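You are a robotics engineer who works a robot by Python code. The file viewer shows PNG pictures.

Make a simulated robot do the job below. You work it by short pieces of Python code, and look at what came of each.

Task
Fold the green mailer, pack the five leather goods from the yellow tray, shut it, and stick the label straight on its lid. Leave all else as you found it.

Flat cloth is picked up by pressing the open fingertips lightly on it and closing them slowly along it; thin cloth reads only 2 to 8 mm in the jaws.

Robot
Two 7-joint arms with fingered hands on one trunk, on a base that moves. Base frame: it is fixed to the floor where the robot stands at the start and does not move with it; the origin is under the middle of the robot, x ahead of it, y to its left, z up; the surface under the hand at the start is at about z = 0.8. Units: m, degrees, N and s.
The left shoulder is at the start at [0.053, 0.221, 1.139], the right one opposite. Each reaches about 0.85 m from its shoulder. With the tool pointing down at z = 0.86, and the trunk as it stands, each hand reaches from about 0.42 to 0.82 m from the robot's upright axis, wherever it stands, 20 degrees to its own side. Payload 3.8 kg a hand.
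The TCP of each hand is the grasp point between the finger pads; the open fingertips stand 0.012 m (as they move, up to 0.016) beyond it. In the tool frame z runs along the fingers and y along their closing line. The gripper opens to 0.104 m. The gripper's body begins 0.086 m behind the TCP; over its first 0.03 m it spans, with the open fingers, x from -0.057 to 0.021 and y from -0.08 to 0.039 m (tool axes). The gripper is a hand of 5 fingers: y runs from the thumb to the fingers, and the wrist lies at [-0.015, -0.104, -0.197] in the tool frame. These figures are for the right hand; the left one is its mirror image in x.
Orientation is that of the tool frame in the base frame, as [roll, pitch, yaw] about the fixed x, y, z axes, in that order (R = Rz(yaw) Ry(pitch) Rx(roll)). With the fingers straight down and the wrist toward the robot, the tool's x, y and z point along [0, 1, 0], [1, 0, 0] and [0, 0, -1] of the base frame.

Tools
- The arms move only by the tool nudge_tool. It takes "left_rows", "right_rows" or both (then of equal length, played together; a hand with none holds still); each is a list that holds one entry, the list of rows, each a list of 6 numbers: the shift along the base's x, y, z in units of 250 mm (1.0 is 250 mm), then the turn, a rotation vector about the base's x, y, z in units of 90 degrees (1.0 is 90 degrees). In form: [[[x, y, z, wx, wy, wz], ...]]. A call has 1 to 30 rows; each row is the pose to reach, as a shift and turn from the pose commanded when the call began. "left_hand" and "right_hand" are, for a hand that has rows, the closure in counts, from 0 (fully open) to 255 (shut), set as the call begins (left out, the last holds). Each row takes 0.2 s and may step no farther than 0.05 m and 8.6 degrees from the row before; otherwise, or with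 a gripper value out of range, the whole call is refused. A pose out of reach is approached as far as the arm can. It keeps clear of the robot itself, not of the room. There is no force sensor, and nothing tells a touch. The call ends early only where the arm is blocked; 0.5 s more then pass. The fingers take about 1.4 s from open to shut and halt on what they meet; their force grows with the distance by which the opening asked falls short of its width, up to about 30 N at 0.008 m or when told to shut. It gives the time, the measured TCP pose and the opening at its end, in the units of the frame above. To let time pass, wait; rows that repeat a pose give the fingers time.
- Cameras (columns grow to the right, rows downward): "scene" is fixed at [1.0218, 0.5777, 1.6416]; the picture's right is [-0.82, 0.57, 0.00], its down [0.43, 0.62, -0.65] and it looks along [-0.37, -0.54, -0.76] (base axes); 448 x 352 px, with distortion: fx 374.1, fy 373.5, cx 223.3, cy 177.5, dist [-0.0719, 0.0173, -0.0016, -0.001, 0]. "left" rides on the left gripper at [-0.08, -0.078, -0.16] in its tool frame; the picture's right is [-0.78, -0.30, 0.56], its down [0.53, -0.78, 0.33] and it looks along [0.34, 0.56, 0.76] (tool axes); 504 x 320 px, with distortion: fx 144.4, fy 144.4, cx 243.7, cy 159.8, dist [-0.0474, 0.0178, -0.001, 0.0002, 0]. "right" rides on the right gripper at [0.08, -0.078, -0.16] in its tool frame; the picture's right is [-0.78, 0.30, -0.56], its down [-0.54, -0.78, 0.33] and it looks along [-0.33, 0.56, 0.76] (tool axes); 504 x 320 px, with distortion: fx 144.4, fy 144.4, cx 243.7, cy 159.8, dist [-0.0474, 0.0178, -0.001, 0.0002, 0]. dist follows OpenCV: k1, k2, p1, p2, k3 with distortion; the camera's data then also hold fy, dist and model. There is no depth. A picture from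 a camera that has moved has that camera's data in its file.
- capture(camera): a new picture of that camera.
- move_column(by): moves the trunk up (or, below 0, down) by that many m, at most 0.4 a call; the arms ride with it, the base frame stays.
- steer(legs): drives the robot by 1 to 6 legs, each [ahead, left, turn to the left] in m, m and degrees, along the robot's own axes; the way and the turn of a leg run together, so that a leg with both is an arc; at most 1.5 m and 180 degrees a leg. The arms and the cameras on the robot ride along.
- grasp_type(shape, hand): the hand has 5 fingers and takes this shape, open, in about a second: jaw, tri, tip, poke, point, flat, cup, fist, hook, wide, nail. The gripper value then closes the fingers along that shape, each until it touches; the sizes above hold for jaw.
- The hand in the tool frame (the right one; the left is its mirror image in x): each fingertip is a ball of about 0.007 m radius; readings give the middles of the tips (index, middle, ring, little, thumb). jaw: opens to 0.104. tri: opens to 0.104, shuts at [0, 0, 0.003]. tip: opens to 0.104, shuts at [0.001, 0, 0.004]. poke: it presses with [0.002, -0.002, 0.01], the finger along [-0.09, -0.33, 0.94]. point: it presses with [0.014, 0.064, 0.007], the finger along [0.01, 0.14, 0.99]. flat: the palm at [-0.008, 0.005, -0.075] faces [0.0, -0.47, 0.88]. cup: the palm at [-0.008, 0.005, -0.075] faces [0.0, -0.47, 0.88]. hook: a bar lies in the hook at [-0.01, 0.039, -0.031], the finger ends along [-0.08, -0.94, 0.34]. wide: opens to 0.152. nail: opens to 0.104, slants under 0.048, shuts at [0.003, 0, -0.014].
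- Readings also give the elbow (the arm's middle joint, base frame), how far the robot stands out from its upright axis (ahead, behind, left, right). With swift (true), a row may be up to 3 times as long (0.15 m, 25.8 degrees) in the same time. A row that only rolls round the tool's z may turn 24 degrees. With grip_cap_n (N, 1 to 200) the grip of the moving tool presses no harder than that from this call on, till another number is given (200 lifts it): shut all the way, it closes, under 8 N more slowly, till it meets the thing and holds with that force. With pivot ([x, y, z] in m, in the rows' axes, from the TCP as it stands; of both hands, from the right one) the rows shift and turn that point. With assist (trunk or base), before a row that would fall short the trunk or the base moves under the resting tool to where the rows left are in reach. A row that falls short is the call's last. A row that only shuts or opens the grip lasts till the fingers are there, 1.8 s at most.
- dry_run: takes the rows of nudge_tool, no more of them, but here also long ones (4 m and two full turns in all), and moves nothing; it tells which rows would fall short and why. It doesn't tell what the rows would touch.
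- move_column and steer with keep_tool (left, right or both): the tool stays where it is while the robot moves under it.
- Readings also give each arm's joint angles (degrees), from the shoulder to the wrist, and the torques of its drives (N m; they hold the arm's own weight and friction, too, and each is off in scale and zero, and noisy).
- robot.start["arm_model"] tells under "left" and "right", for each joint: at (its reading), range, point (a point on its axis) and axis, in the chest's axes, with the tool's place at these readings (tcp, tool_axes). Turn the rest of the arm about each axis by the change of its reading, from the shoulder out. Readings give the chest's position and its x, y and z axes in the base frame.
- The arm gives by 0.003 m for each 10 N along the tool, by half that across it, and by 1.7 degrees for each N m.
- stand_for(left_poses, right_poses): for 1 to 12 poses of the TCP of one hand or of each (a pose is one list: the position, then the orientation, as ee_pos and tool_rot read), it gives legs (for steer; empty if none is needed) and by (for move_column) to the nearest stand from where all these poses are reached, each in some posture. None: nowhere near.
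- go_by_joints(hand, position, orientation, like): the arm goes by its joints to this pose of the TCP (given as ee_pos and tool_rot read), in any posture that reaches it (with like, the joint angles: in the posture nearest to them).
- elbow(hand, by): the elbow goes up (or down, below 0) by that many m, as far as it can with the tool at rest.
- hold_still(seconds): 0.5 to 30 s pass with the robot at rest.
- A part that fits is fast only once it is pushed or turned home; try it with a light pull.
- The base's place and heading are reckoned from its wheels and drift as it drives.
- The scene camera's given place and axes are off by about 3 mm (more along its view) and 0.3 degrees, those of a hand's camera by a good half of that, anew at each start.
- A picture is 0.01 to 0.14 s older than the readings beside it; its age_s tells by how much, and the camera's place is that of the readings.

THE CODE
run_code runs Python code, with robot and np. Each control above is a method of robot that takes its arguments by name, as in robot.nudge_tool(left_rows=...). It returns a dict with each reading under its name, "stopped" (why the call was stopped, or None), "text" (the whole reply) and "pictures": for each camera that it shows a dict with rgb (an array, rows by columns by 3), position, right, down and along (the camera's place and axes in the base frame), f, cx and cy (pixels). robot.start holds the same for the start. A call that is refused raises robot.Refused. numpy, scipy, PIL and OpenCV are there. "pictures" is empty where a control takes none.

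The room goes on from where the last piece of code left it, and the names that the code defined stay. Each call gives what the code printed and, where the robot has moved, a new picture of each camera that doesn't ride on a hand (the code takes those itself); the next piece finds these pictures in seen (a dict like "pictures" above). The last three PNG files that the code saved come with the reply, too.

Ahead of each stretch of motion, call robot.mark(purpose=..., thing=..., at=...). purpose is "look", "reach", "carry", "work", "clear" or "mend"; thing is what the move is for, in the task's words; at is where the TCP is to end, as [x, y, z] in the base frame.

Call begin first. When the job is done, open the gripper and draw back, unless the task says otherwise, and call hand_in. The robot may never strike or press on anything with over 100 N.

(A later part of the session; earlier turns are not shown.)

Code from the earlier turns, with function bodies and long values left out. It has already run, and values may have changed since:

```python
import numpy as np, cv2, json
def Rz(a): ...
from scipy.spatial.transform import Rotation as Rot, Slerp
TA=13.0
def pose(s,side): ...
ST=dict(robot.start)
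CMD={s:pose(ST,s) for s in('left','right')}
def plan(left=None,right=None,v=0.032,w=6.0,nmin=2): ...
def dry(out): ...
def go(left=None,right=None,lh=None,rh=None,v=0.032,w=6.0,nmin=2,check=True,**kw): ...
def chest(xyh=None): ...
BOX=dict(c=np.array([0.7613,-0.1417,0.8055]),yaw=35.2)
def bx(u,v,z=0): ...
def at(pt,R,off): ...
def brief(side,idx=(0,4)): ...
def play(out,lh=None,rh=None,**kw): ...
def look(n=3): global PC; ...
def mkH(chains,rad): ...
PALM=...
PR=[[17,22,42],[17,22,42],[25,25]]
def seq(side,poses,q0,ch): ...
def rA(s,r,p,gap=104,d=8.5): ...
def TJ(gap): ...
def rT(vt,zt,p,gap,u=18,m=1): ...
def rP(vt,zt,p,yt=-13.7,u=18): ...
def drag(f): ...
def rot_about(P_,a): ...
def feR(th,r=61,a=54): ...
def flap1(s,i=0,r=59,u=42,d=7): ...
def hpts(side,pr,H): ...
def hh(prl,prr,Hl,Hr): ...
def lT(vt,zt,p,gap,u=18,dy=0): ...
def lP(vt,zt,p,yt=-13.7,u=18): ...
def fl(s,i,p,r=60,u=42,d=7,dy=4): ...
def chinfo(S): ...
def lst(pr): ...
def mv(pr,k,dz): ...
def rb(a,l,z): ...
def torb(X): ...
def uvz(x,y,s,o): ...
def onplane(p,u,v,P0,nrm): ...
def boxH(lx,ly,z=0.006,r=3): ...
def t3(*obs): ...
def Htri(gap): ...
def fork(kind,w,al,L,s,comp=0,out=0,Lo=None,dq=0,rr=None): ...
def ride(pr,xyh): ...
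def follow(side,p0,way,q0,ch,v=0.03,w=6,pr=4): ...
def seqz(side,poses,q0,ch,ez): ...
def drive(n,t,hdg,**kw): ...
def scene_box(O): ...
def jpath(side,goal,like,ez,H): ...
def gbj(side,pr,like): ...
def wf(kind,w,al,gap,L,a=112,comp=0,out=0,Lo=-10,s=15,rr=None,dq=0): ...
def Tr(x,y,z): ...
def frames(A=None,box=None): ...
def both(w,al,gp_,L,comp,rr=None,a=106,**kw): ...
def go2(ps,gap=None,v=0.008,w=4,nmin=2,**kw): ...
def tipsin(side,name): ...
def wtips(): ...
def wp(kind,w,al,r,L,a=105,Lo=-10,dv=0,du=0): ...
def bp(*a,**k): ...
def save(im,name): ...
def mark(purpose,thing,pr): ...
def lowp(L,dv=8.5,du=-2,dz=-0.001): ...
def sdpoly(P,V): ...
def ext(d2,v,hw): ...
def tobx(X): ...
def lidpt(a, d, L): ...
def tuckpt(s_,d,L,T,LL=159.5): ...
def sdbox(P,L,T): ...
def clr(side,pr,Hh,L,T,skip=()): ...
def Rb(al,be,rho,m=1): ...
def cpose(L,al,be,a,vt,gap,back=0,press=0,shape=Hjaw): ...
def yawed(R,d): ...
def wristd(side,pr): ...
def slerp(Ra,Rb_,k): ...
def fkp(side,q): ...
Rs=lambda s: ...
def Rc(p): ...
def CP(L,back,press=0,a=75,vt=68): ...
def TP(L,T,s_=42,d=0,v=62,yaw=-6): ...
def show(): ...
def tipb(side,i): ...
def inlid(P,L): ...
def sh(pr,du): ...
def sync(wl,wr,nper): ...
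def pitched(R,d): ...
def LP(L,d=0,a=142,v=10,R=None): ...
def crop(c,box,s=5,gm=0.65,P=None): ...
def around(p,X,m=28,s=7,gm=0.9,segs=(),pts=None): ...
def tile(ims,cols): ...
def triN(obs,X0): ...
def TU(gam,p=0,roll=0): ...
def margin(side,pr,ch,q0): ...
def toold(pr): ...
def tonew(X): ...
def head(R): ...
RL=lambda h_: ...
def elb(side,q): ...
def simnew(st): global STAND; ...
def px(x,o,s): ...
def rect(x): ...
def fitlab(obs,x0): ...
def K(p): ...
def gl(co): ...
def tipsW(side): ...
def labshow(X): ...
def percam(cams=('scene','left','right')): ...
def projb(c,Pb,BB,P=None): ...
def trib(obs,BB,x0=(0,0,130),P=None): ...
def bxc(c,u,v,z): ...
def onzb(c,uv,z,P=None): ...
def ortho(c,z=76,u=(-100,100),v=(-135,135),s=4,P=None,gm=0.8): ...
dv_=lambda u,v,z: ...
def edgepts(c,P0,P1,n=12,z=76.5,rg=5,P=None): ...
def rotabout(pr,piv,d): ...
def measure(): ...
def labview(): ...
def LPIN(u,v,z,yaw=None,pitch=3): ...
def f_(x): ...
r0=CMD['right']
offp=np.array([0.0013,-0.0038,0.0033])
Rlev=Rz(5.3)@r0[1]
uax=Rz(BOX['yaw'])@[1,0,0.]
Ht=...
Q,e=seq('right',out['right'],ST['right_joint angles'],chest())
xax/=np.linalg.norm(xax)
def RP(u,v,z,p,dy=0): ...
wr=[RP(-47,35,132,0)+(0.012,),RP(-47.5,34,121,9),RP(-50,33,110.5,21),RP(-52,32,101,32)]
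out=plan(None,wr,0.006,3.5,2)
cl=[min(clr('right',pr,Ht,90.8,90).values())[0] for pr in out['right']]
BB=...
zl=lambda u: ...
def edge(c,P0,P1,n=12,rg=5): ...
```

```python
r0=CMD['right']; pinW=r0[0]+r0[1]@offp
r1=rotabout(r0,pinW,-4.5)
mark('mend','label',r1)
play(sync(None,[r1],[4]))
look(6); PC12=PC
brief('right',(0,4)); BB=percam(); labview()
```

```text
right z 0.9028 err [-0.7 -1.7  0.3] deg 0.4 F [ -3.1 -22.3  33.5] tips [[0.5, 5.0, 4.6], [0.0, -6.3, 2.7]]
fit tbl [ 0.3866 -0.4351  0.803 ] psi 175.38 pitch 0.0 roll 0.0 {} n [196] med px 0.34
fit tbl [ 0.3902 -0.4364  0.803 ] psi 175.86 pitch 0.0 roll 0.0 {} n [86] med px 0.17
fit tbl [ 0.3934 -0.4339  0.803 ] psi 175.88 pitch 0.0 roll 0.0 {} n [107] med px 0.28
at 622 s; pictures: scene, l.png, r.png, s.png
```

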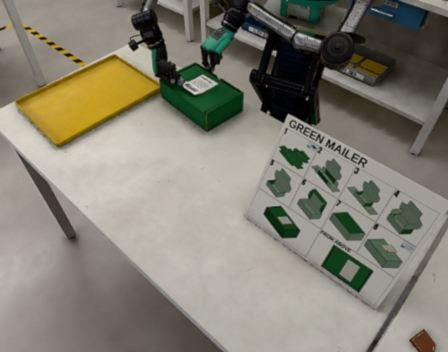

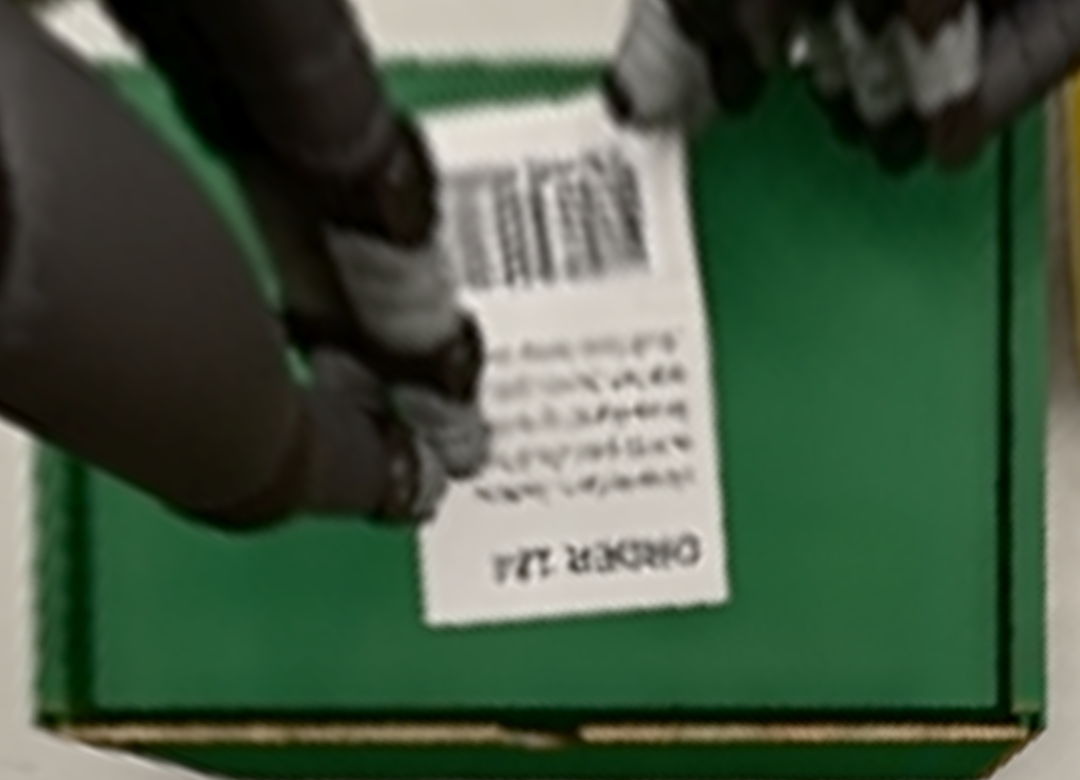

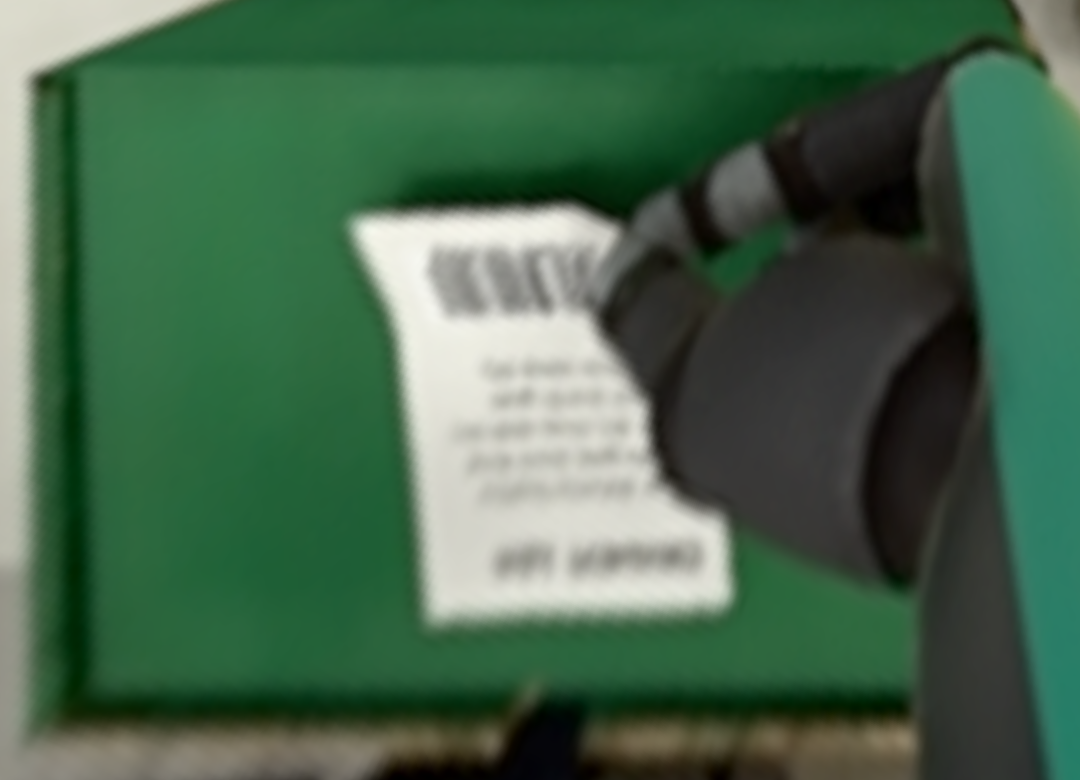

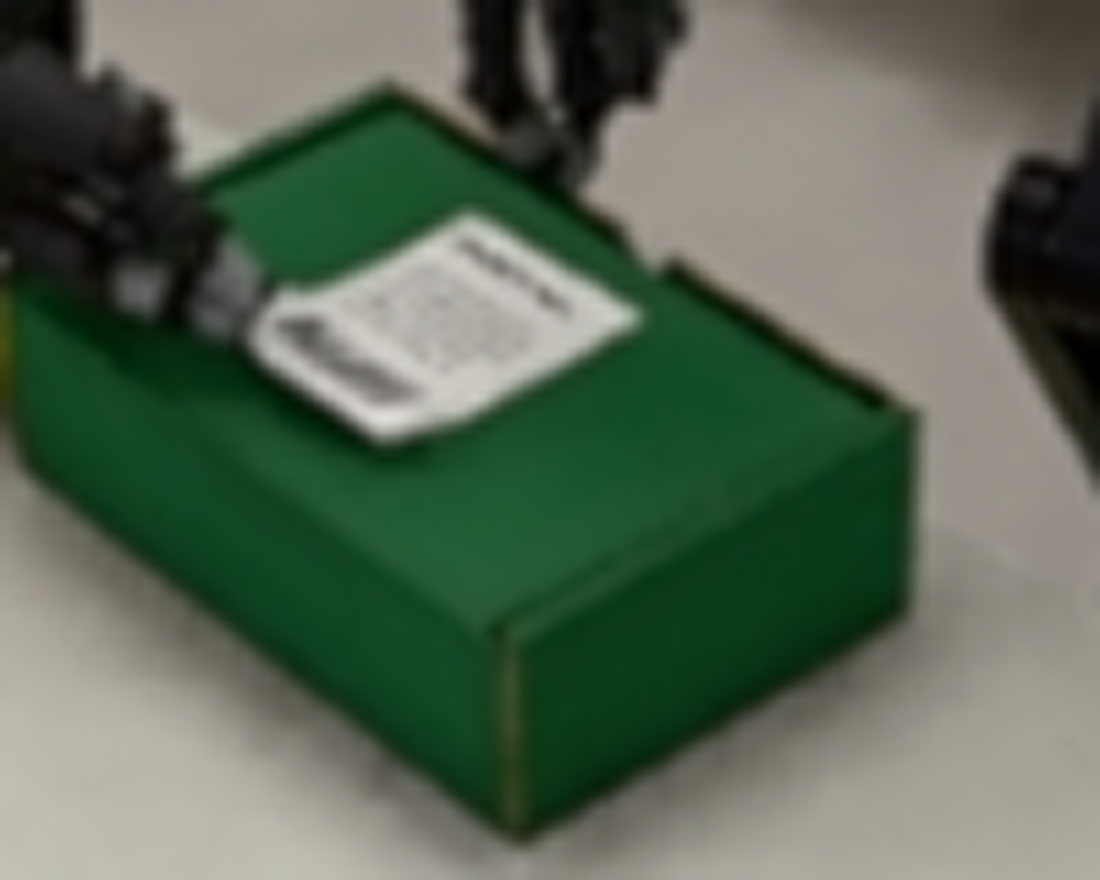

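```python
r0=CMD['right']; r1=(r0[0]+dv_(0,6,0),r0[1])
mark('mend','label',r1)
play(sync(None,[r1],[4]))
look(6); PC13=PC
brief('right',(0,4)); BB=percam(); labview()
```

```text
right z 0.9025 err [-1.1 -0.4 -0. ] deg 0.5 F [ -2.7 -23.2  32.6] tips [[0.5, 5.0, 4.6], [0.0, -6.3, 2.7]]
fit tbl [ 0.3867 -0.4393  0.803 ] psi 174.37 pitch 0.0 roll 0.0 {} n [195] med px 0.34
fit tbl [ 0.3903 -0.4408  0.803 ] psi 174.83 pitch 0.0 roll 0.0 {} n [91] med px 0.18
fit tbl [ 0.3916 -0.4396  0.803 ] psi 174.99 pitch 0.0 roll 0.0 {} n [106] med px 0.30
at 625 s; pictures: scene, l.png, r.png, s.png
```

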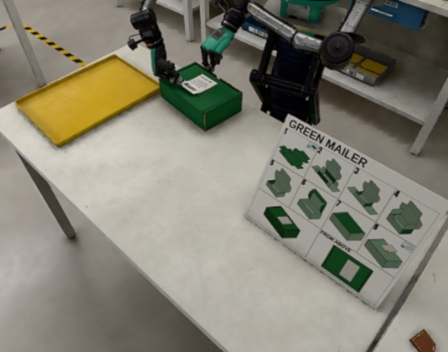

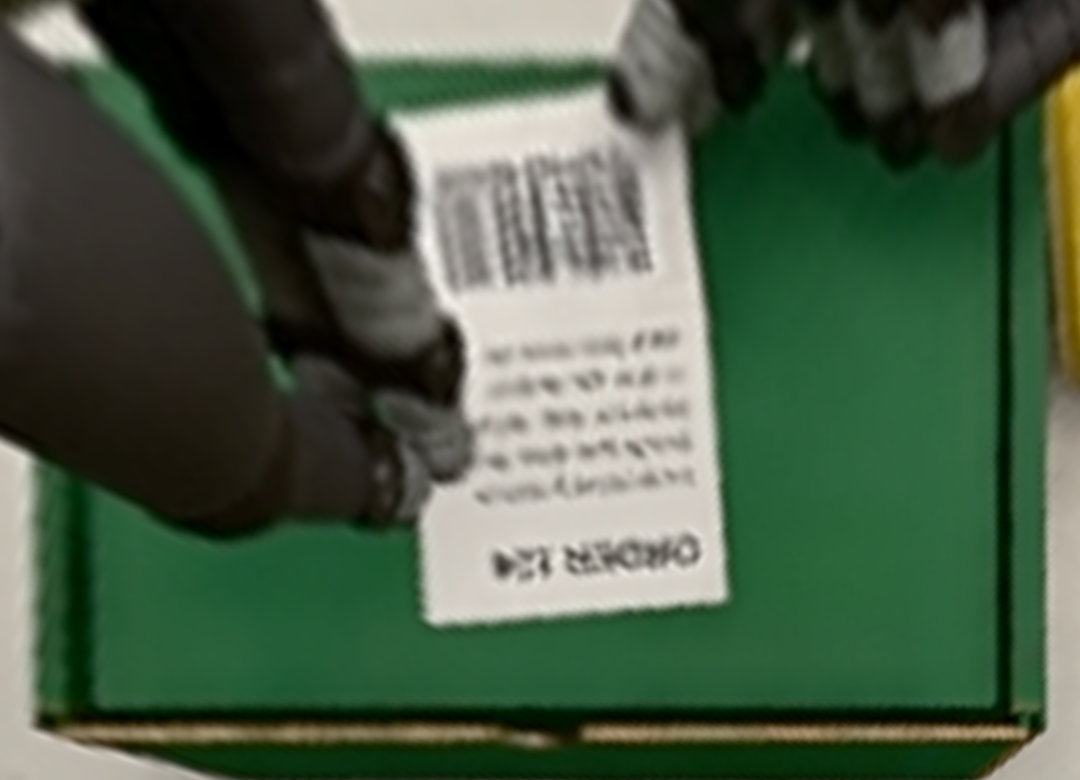

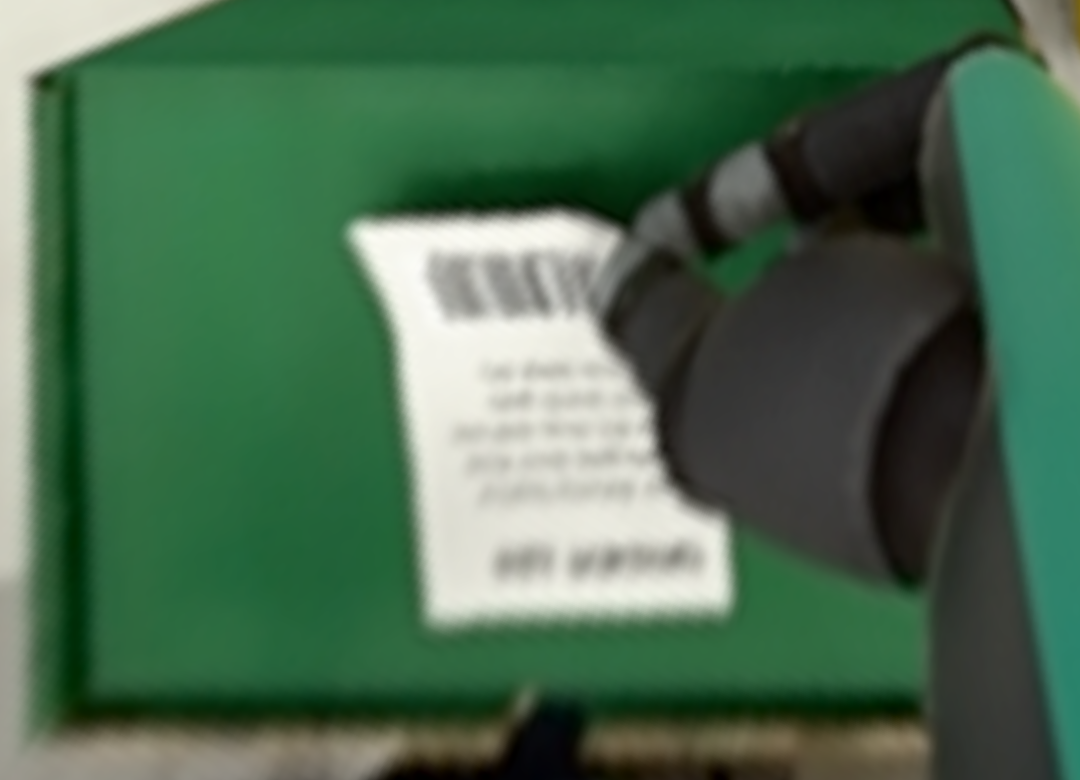

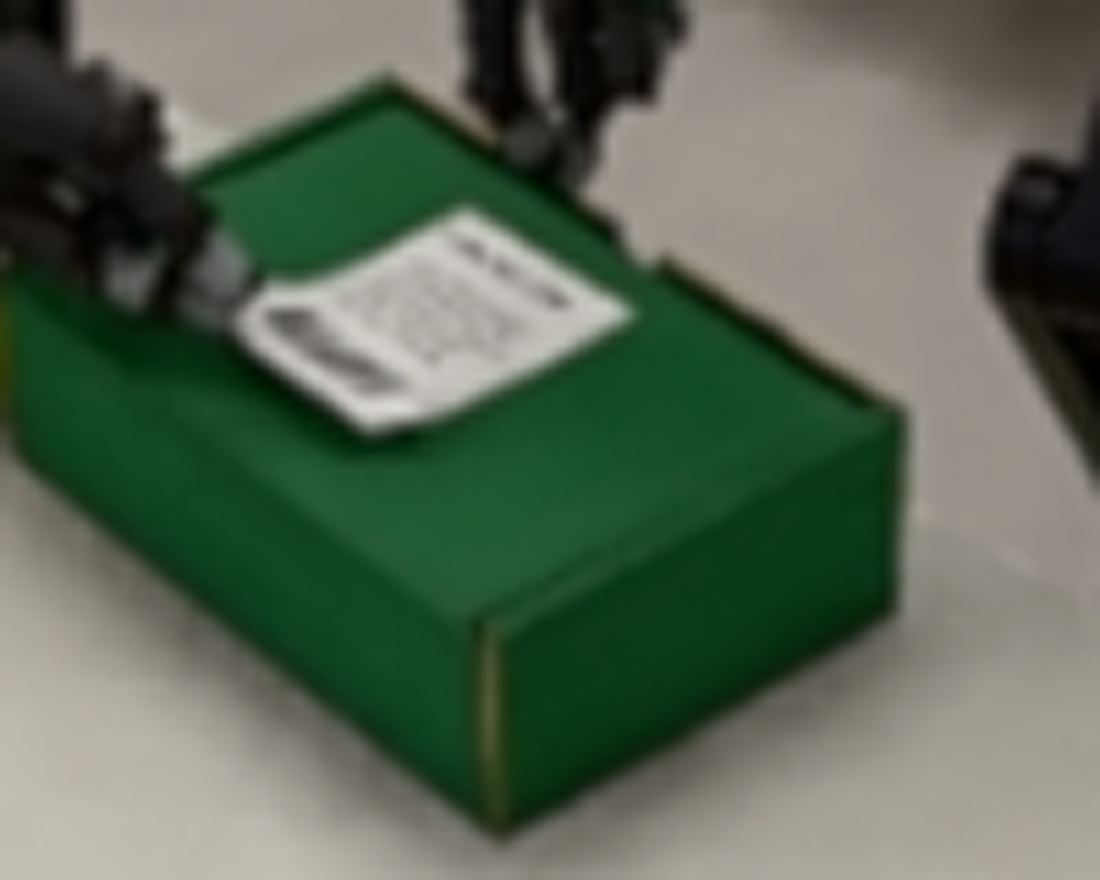

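```python
BOX.update(BB['right']); hdT=BOX['yaw']-180-TA
wl=[LPIN(32,-52,100),LPIN(30,-54,77.5)+(0.007,)]
mark('mend','mailer lid',wl[-1])
go(left=wl,v=0.014)
brief('left',(0,1,4))
r0=CMD['right']; wr=[(r0[0]+dv_(1.5,-1,12),r0[1]),(r0[0]+dv_(4,-2,24),r0[1]),(r0[0]+dv_(7,-3,35),r0[1])]
mark('mend','label',wr[-1])
go(right=wr,v=0.004)
look(6); PC14=PC
brief('right',(0,4)); brief('left',(0,1,4)); BB=percam(); labview()
```

```text
dry(8 rows): every row is in reach
left z 0.8889 err [-1.2 -1.   4.6] deg 0.2 F [ 1.8  1.5 15.4] tips [[-9.4, 2.9, 4.7], [7.4, 3.9, 3.9], [0.3, -2.6, 3.0]]
dry(10 rows): every row is in reach
right z 0.9387 err [-2.1 -0.5  1.2] deg 0.4 F [ -3.1 -22.9  32.6] tips [[1.8, 5.5, 5.2], [-0.1, -4.7, 3.0]]
left z 0.8893 err [ 0.9 -0.9  5. ] deg 0.2 F [-0.8  3.  16.1] tips [[-8.5, 4.1, 3.1], [7.4, 3.9, 3.9], [-0.4, -2.9, 1.3]]
fit tbl [ 0.3894 -0.4402  0.803 ] psi 175.04 pitch 0.0 roll 0.0 {} n [188] med px 0.32
fit tbl [ 0.3933 -0.4409  0.803 ] psi 175.63 pitch 0.0 roll 0.0 {} n [96] med px 0.29
fit tbl [ 0.3953 -0.4401  0.803 ] psi 175.68 pitch 0.0 roll 0.0 {} n [90] med px 0.23
at 629 s; pictures: scene, l.png, r.png, s.png
```

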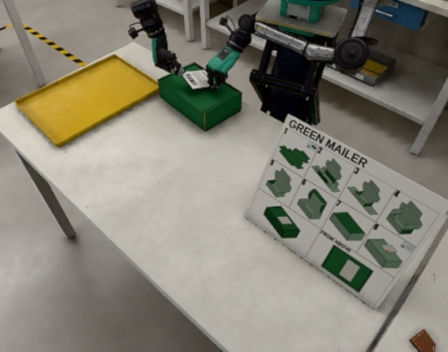

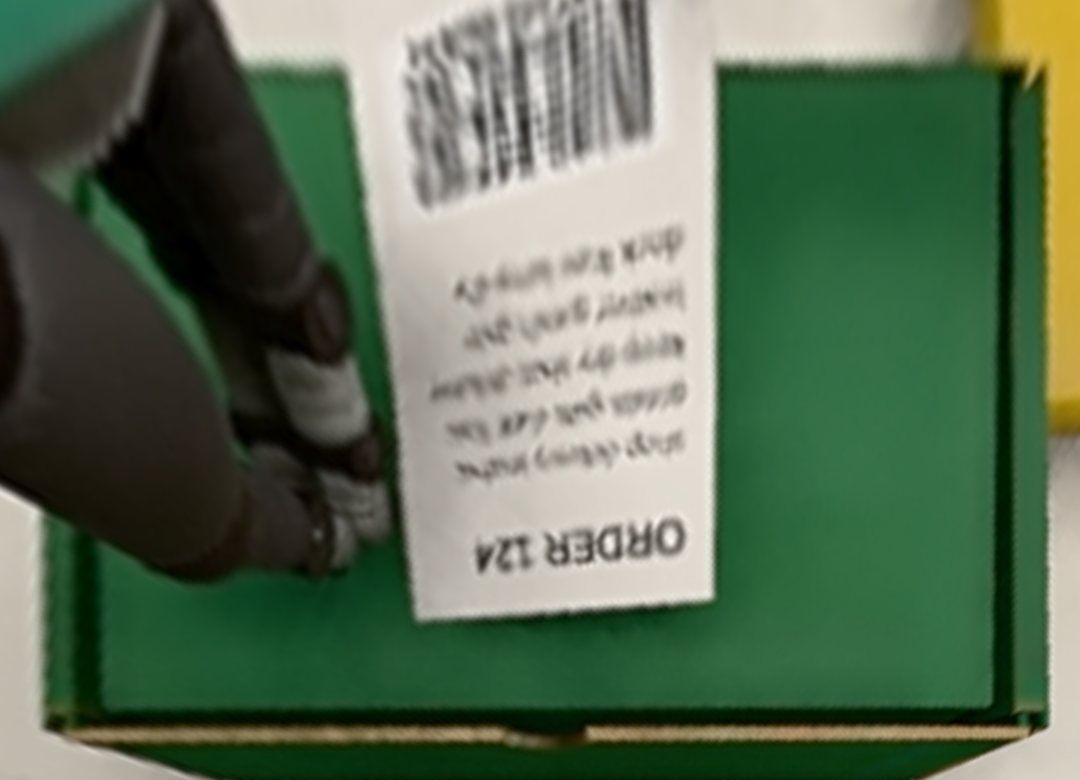

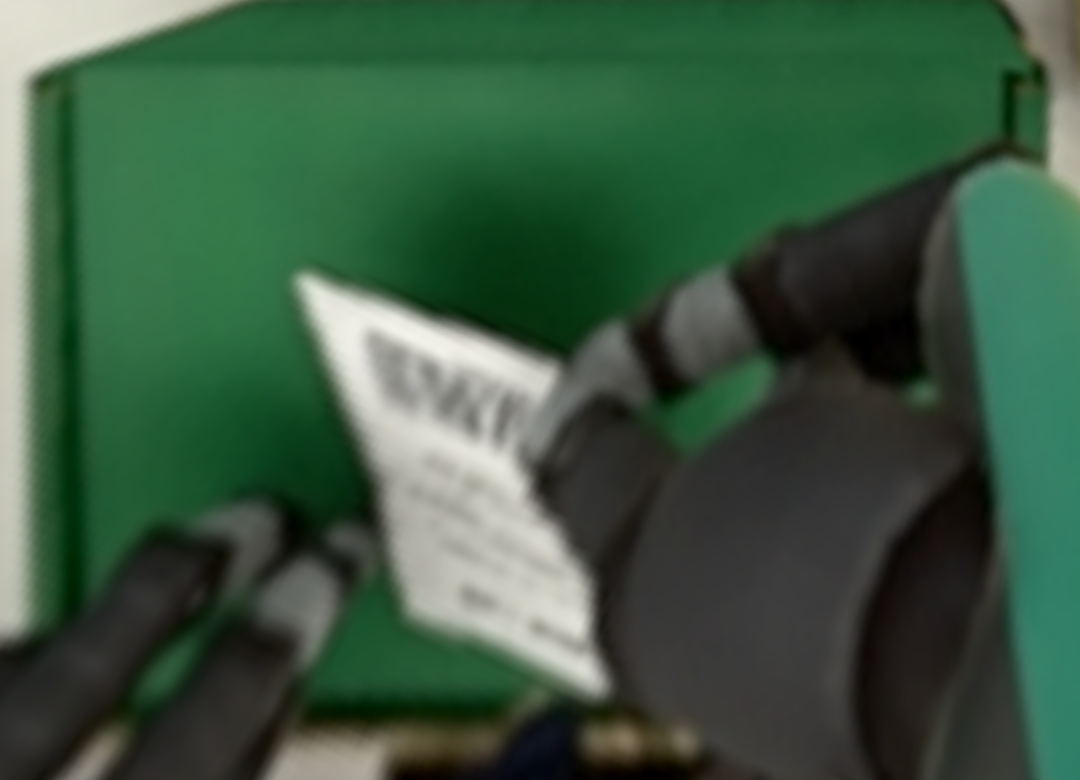

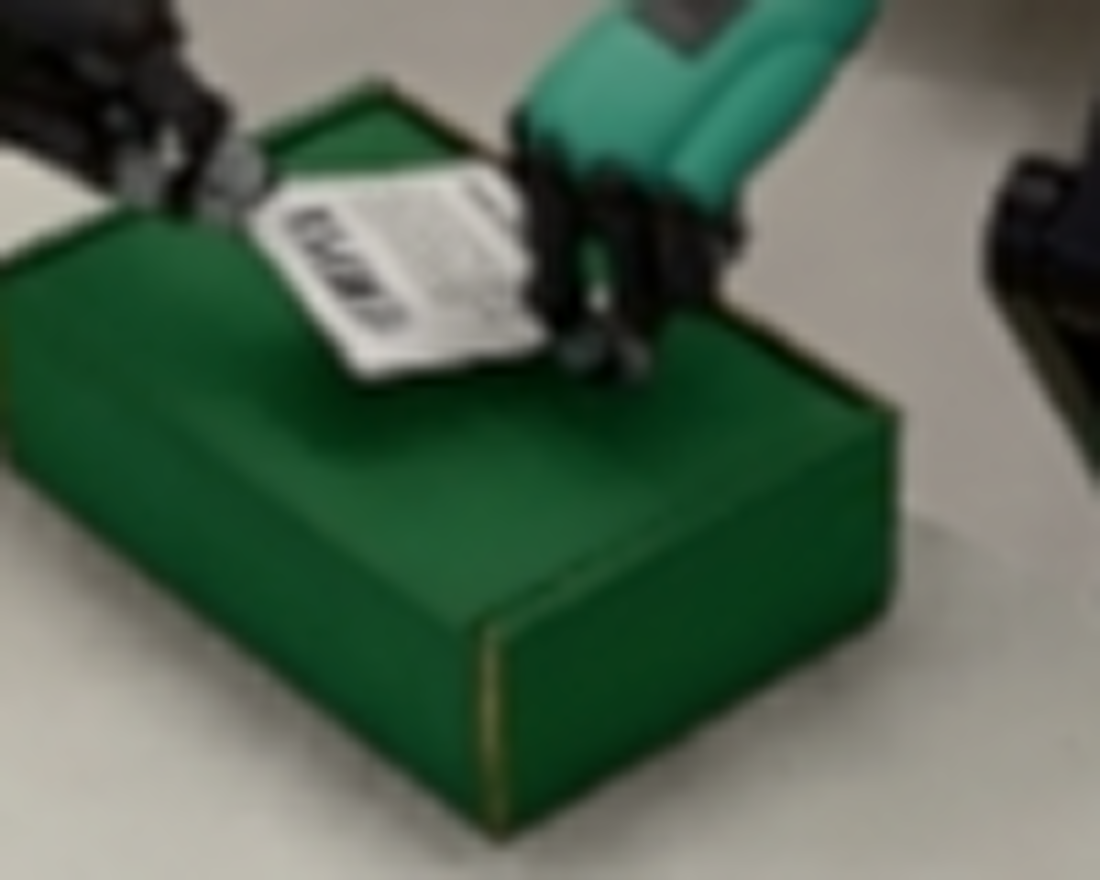

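```python
def o2px(c,xy,z): return projb(c,[xy[1]/4-100,xy[0]/4-135,z],BB)[0]
NL=trib([('left',o2px('left',(415,620),76.5)),('right',o2px('right',(403,615),77))],BB); print('NL',NL)
NR=trib([('left',o2px('left',(715,600),76.5)),('right',o2px('right',(610,700),77)),('scene',px((485,162),(160,55),11))],BB); print('NR',NR)
FL=trib([('right',o2px('right',(295,272),77)),('scene',px((362,385),(160,55),11))],BB); print('FL',FL)
BOX.update(BB['right']); t_,R_=pose(ST,'right'); print(tobx(t_+R_@offp),[tipb('right',i).round(1) for i in (0,4)])
NLp,NRp,FLp=NL[0],NR[0],FL[0]
a=(NLp-FLp); b=(NRp-NLp); print(np.linalg.norm(a),np.linalg.norm(b),np.degrees(np.arctan2(a[1],a[0])),-np.degrees(np.arctan2(b[0],b[1])))
nrm=np.cross(a,b); nrm/=np.linalg.norm(nrm); ax=np.cross(nrm,[0,0,1]); Rf=Rot.from_rotvec(ax/np.linalg.norm(ax)*np.arccos(nrm[2])).as_matrix()
a2,b2=Rf@a,Rf@b; print('normal',nrm.round(2),'laid flat ccw',np.degrees(np.arctan2(a2[1],a2[0])),-np.degrees(np.arctan2(b2[0],b2[1])))
```

```text
NL (array([ 54.5, -32.3,  75.9]), array([-0.7,  0.2,  1. , -0.5]))
NR (array([58.2, 37.8, 95. ]), array([-3.4,  1.6,  7.8, -1.3,  0.4,  0.5]))
FL (array([-52.6, -38.4, 109.5]), array([-0.1, -0.5,  0.7, -0.8]))
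[-40.2937  29.3721 137.1777] [array([-42.2,  32.1, 128.3]), array([-38.9,  29.8, 138.1])]
112.41254378404572 72.74963917436291 3.259823141308924 -3.0213672854179667
normal [ 0.3  -0.27  0.92] laid flat ccw 0.7362876100915989 -0.5397708120698478
at 629 s; pictures: none, as the robot has not moved
```

```python
NR=trib([('left',o2px('left',(715,600),76.5)),('scene',px((485,162),(160,55),11))],BB); print('NR',NR)
b=NR[0]-NLp; nrm=np.cross(a,b); nrm/=np.linalg.norm(nrm); ax=np.cross(nrm,[0,0,1]); Rf=Rot.from_rotvec(ax/np.linalg.norm(ax)*np.arccos(nrm[2])).as_matrix()
a2,b2=Rf@a,Rf@b; print(np.linalg.norm(b),'laid flat ccw',np.degrees(np.arctan2(a2[1],a2[0])),-np.degrees(np.arctan2(b2[0],b2[1])))
r0=CMD['right']; cur=tobx(t_+R_@offp)
def to(u,v,z): return (r0[0]+dv_(*(np.array([u,v,z])-cur)),r0[1])
wr=[to(-43.6,31.8,127),to(-45.8,33.5,118)]
mark('mend','label',wr[-1])
go(right=wr,v=0.005)
look(6); PC15=PC
brief('right',(0,4)); BB=percam(); labview()
```

```text
NR (array([58.8, 41.1, 95. ]), array([-0. ,  0. , -0.1, -0. ]))
75.96617668410067 laid flat ccw 0.8180050886552793 -0.9704235765288572
dry(6 rows): every row is in reach
right z 0.9195 err [-1.5 -1.2  1.2] deg 0.4 F [ -3.5 -23.   33.6] tips [[1.8, 5.5, 5.2], [-0.1, -4.7, 3.0]]
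fit tbl [ 0.3894 -0.4401  0.803 ] psi 175.07 pitch 0.0 roll 0.0 {} n [189] med px 0.34
fit tbl [ 0.3933 -0.4409  0.803 ] psi 175.67 pitch 0.0 roll 0.0 {} n [87] med px 0.29
fit tbl [ 0.3942 -0.4402  0.803 ] psi 175.71 pitch 0.0 roll 0.0 {} n [97] med px 0.22
at 631 s; pictures: scene, l.png, r.png, s.png
```

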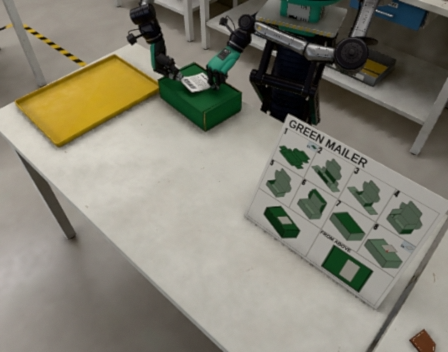

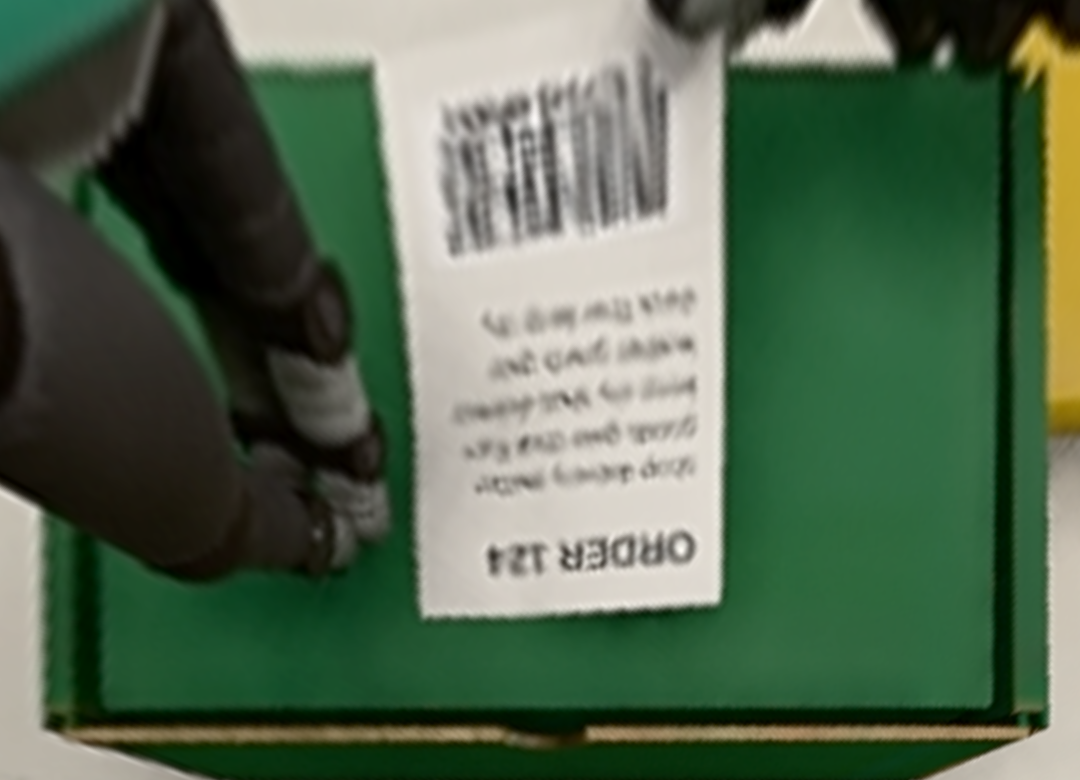

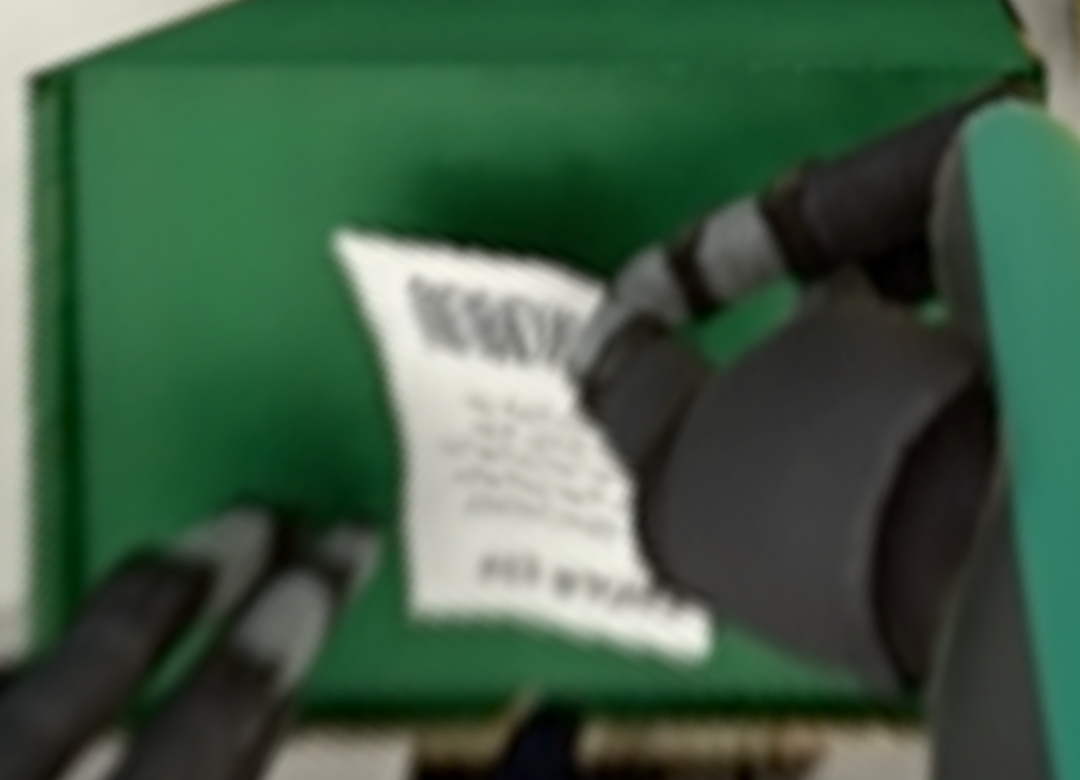

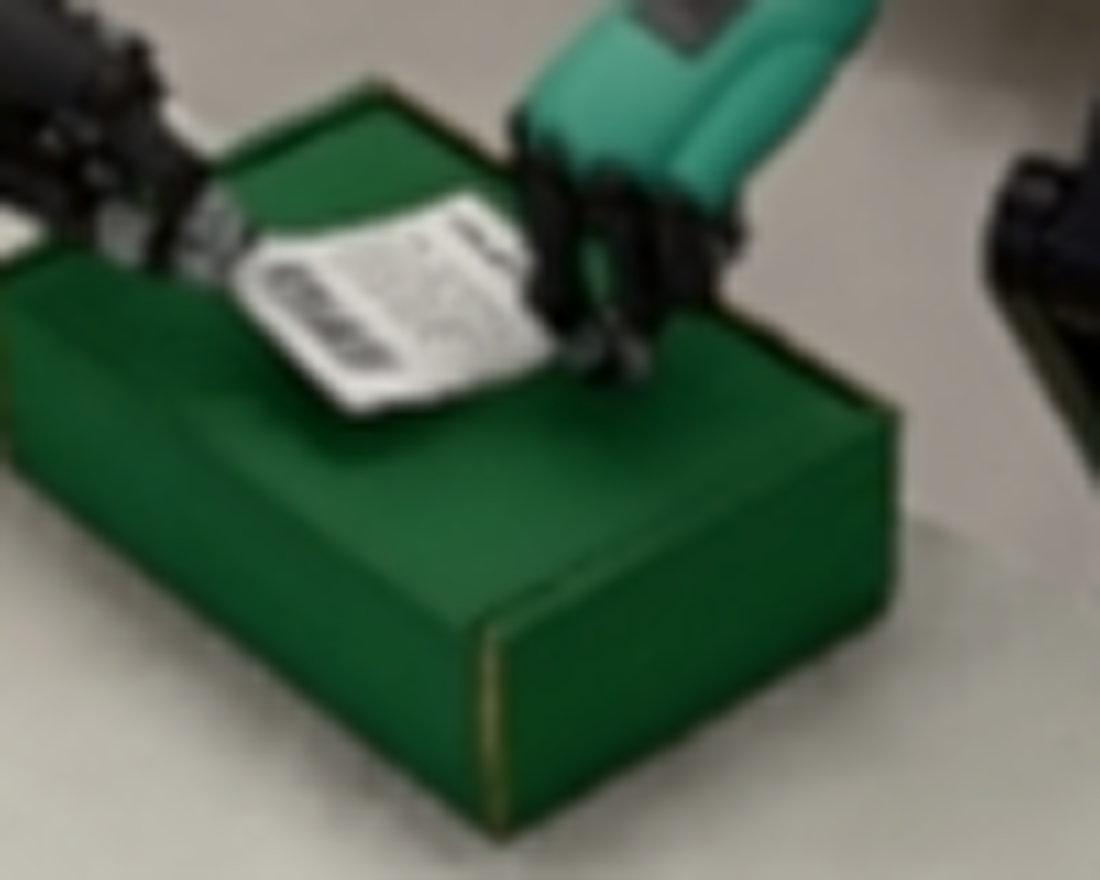

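```python
edge('left',(54.4,-25),(54,2),rg=4); edge('left',(50,-29.6),(22,-31),rg=4)
print(trib([('left',o2px('left',(720,603),76.5)),('scene',px((470,192),(160,55),11))],BB))
wr=[to(-47,35.3,110),to(-48.2,36.5,101)]
mark('mend','label',wr[-1])
go(right=wr,v=0.004)
look(6); PC16=PC
brief('right',(0,4)); BB=percam(); labview()
edge('left',(54.4,-25),(53.5,40),rg=4); edge('left',(50,-29.6),(-5,-31),rg=4); edge('left',(48,46),(-10,45),rg=4)
```

```text
left short [[53.9, -25.0], [53.2, 2.0]] ccw 0.93 res 0.33
left long [[50.0, -30.3], [22.0, -31.1]] ccw 2.00 res 0.19
(array([54.5, 43.8, 84.5]), array([-0.,  0., -0., -0.]))
dry(6 rows): every row is in reach
right z 0.9028 err [-0.3 -1.2  1.5] deg 0.3 F [ -4.2 -20.6  31.8] tips [[1.8, 5.5, 5.2], [-0.1, -4.7, 3.0]]
fit tbl [ 0.3895 -0.4399  0.803 ] psi 175.22 pitch 0.0 roll 0.0 {} n [185] med px 0.35
fit tbl [ 0.3933 -0.4409  0.803 ] psi 175.66 pitch 0.0 roll 0.0 {} n [94] med px 0.30
fit tbl [ 0.3943 -0.4383  0.803 ] psi 175.76 pitch 0.0 roll 0.0 {} n [90] med px 0.16
left short [[55.1, -25.0], [52.7, 40.0]] ccw 2.38 res 0.31
left long [[49.9, -26.8], [-5.1, -28.8]] ccw 2.15 res 0.19
left long [[48.0, 48.4], [-10.0, 46.6]] ccw 1.70 res 0.14
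at 632 s; pictures: scene, l.png, r.png, s.png
```

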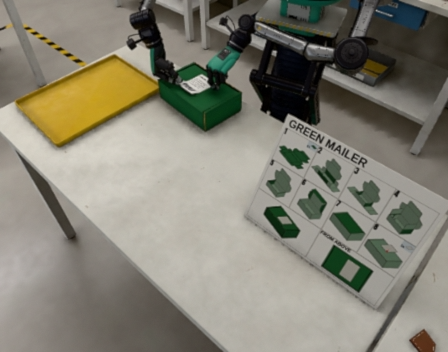

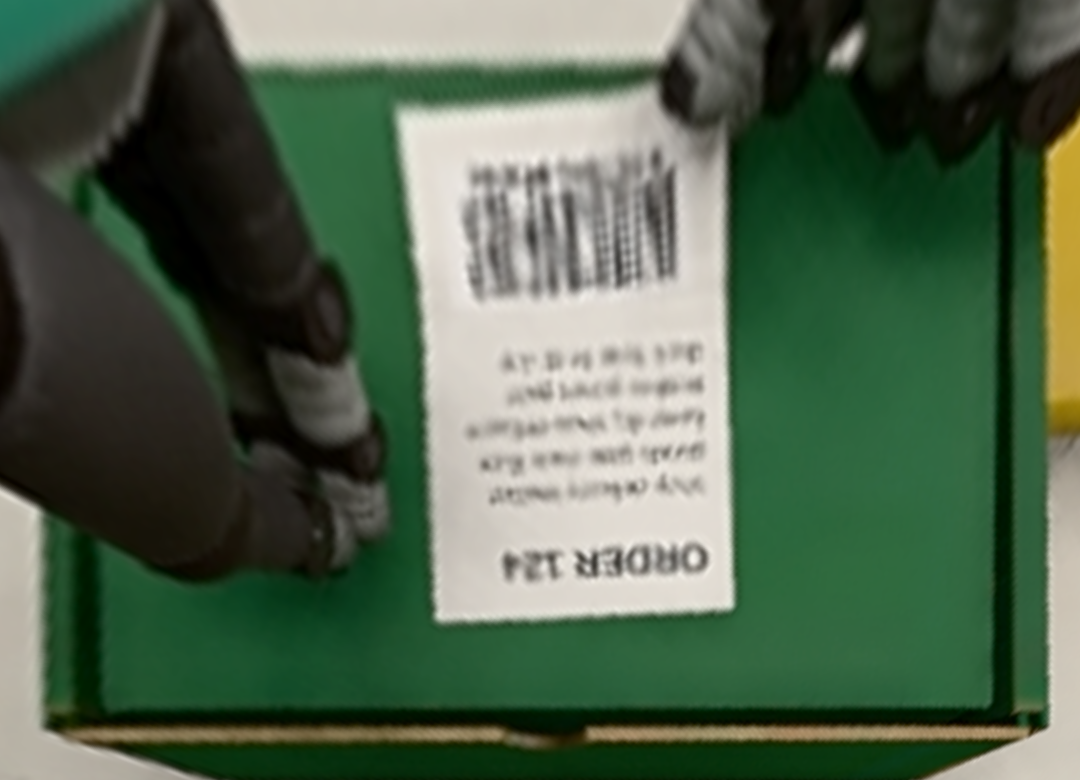

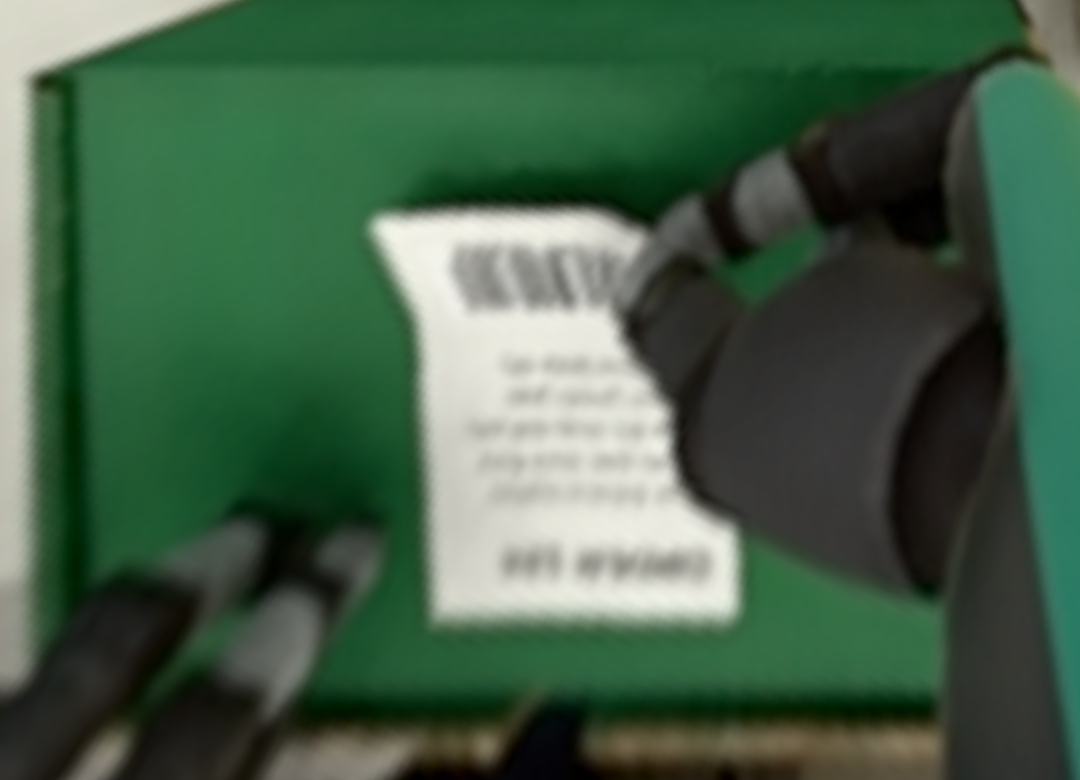

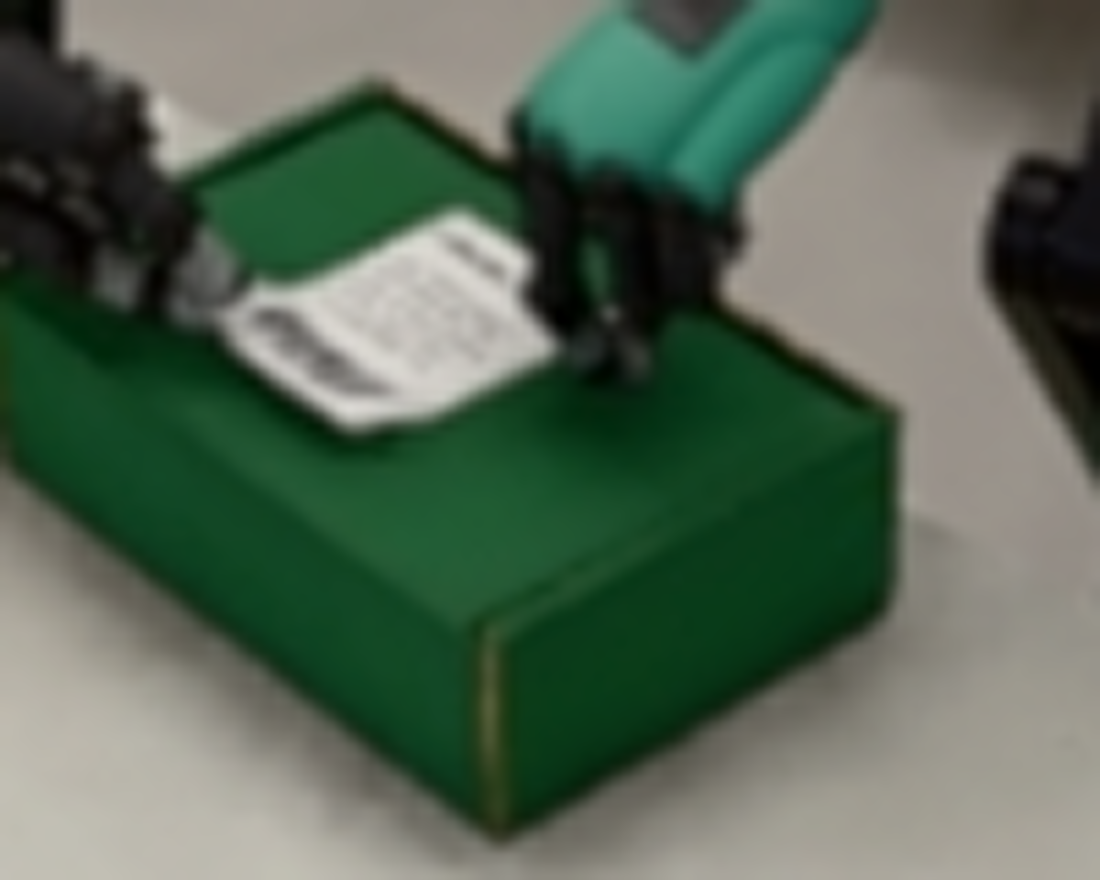

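```python
BOX.update(BB['right']); hdT=BOX['yaw']-180-TA
def Htip(gap):
    y=gap/2+7.3; k=gap/104
    return mkH([[(8,25,-75),(5,30+16*k,-42),(2,y+9*(1-k),-17),(0,y,4)],[(-10,25,-72),(-9,28,-40),(-9,8,-32),(-9,-4,-46)],[(-28,22,-73),(-27,26,-42),(-25,6,-36),(-24.4,-7.4,-53)],[(-44,15,-78),(-41,19,-50),(-38,3,-43),(-37,-9,-56)],[(10,-22,-100),(4,-32-16*k,-55),(1,-y-12*(1-k)+2*k,-22),(0,-y,3)]]+PALM,[[10,9.5,8,7.2]]*4+[[14,12,9,7.2]]+PR)
r0=CMD['right']; print((Rz(BOX['yaw']).T@r0[1]).round(2),tobx(r0[0]))
for u,v,yaw in((-22,0,None),(-22,-6,None),(-16,4,None),(-22,2,hdT+25),(-18,8,hdT+25),(-22,6,hdT-35)):
    pr=LPIN(u,v,83,yaw); print(u,v,yaw,hh(pr,r0,Htri(0),Htip(12)),tobx(hpts('left',pr,Htri(0))[0][[11,23]]).round(0).tolist())
print(clr('right',r0,Htip(12),90.8,90))
```

```text
[[-0.89 -0.24  0.38]
 [-0.45  0.47 -0.76]
 [-0.   -0.85 -0.53]] [-52.4527  42.9688  98.3485]
-22 0 None (np.float64(10.0), 'i1.8', 't3.0') [[-25.0, 11.0, 83.0], [-26.0, -7.0, 83.0]]
-22 -6 None (np.float64(15.4), 'i1.8', 't3.0') [[-25.0, 5.0, 83.0], [-26.0, -13.0, 83.0]]
-16 4 None (np.float64(9.6), 'i1.5', 't3.0') [[-19.0, 15.0, 83.0], [-20.0, -3.0, 83.0]]
-22 2 20.763914661392562 (np.float64(15.4), 'i2.0', 't3.0') [[-28.0, 10.0, 83.0], [-21.0, -6.0, 83.0]]
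-18 8 20.763914661392562 (np.float64(11.4), 'i1.8', 't3.0') [[-24.0, 16.0, 83.0], [-17.0, 0.0, 83.0]]
-22 6 -39.23608533860744 (np.float64(4.3), 'i1.5', 't3.0') [[-20.0, 18.0, 83.0], [-30.0, 3.0, 83.0]]
{'body': (-1.1, 'i3.0'), 'lid': (-1.6, 'i3.0'), 'tuck': (107.7, 'l1.0'), 'table': (79.4, 'i3.0')}
at 632 s; pictures: none, as the robot has not moved
```

```python
l0=CMD['left']
wl=[(l0[0]+[0,0,0.014],l0[1],0.008),LPIN(-14,-6,96),LPIN(-19,1,86)+(0.008,),LPIN(-19,1,73.5)+(0.005,)]
mark('work','label',wl[-1])
go(left=wl,v=0.016)
brief('left',(0,1,4)); print([tipb('left',i).round(1) for i in (0,1,4)])
r0=CMD['right']
wr=[(r0[0]+dv_(0,-1,3),r0[1],0.0012),(r0[0]+dv_(-8,15,3),r0[1],0.003)]
mark('clear','label',wr[-1])
go(right=wr,rh=int(255*(1-12/104)))
look(6); PC17=PC
brief('right',(0,4)); brief('left',(0,1,4)); BB=percam(); labview()
```

```text
dry(12 rows): every row is in reach
left z 0.8913 err [ 0.8 -1.5 11. ] deg 0.4 F [ 0.1 -0.8  6.5] tips [[-8.5, 4.1, 3.1], [7.4, 3.9, 3.9], [-0.4, -2.9, 1.3]]
[array([-19. ,  13.3,  85.4]), array([-19.8,  -2.6,  84.7]), array([-12.4,   4.8,  86.8])]
dry(10 rows): every row is in reach
right z 0.9033 err [-0.5 -0.2 -1. ] deg 0.4 F [ -2.6 -19.4  31.6] tips [[1.6, 12.7, 3.4], [0.4, -14.8, 3.4]]
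left z 0.8910 err [ 0.9 -2.  10.7] deg 0.5 F [-0.3  0.2  8.1] tips [[-9.2, 3.4, 4.6], [8.8, 2.8, 4.5], [-0.4, -2.9, 1.3]]
fit tbl [ 0.3896 -0.4399  0.803 ] psi 175.11 pitch 0.0 roll 0.0 {} n [172] med px 0.32
fit tbl [ 0.3941 -0.4421  0.803 ] psi 175.29 pitch 0.0 roll 0.0 {} n [27] med px 0.54
fit tbl [ 0.3953 -0.4391  0.803 ] psi 175.72 pitch 0.0 roll 0.0 {} n [82] med px 0.18
at 639 s; pictures: scene, l.png, r.png, s.png
```

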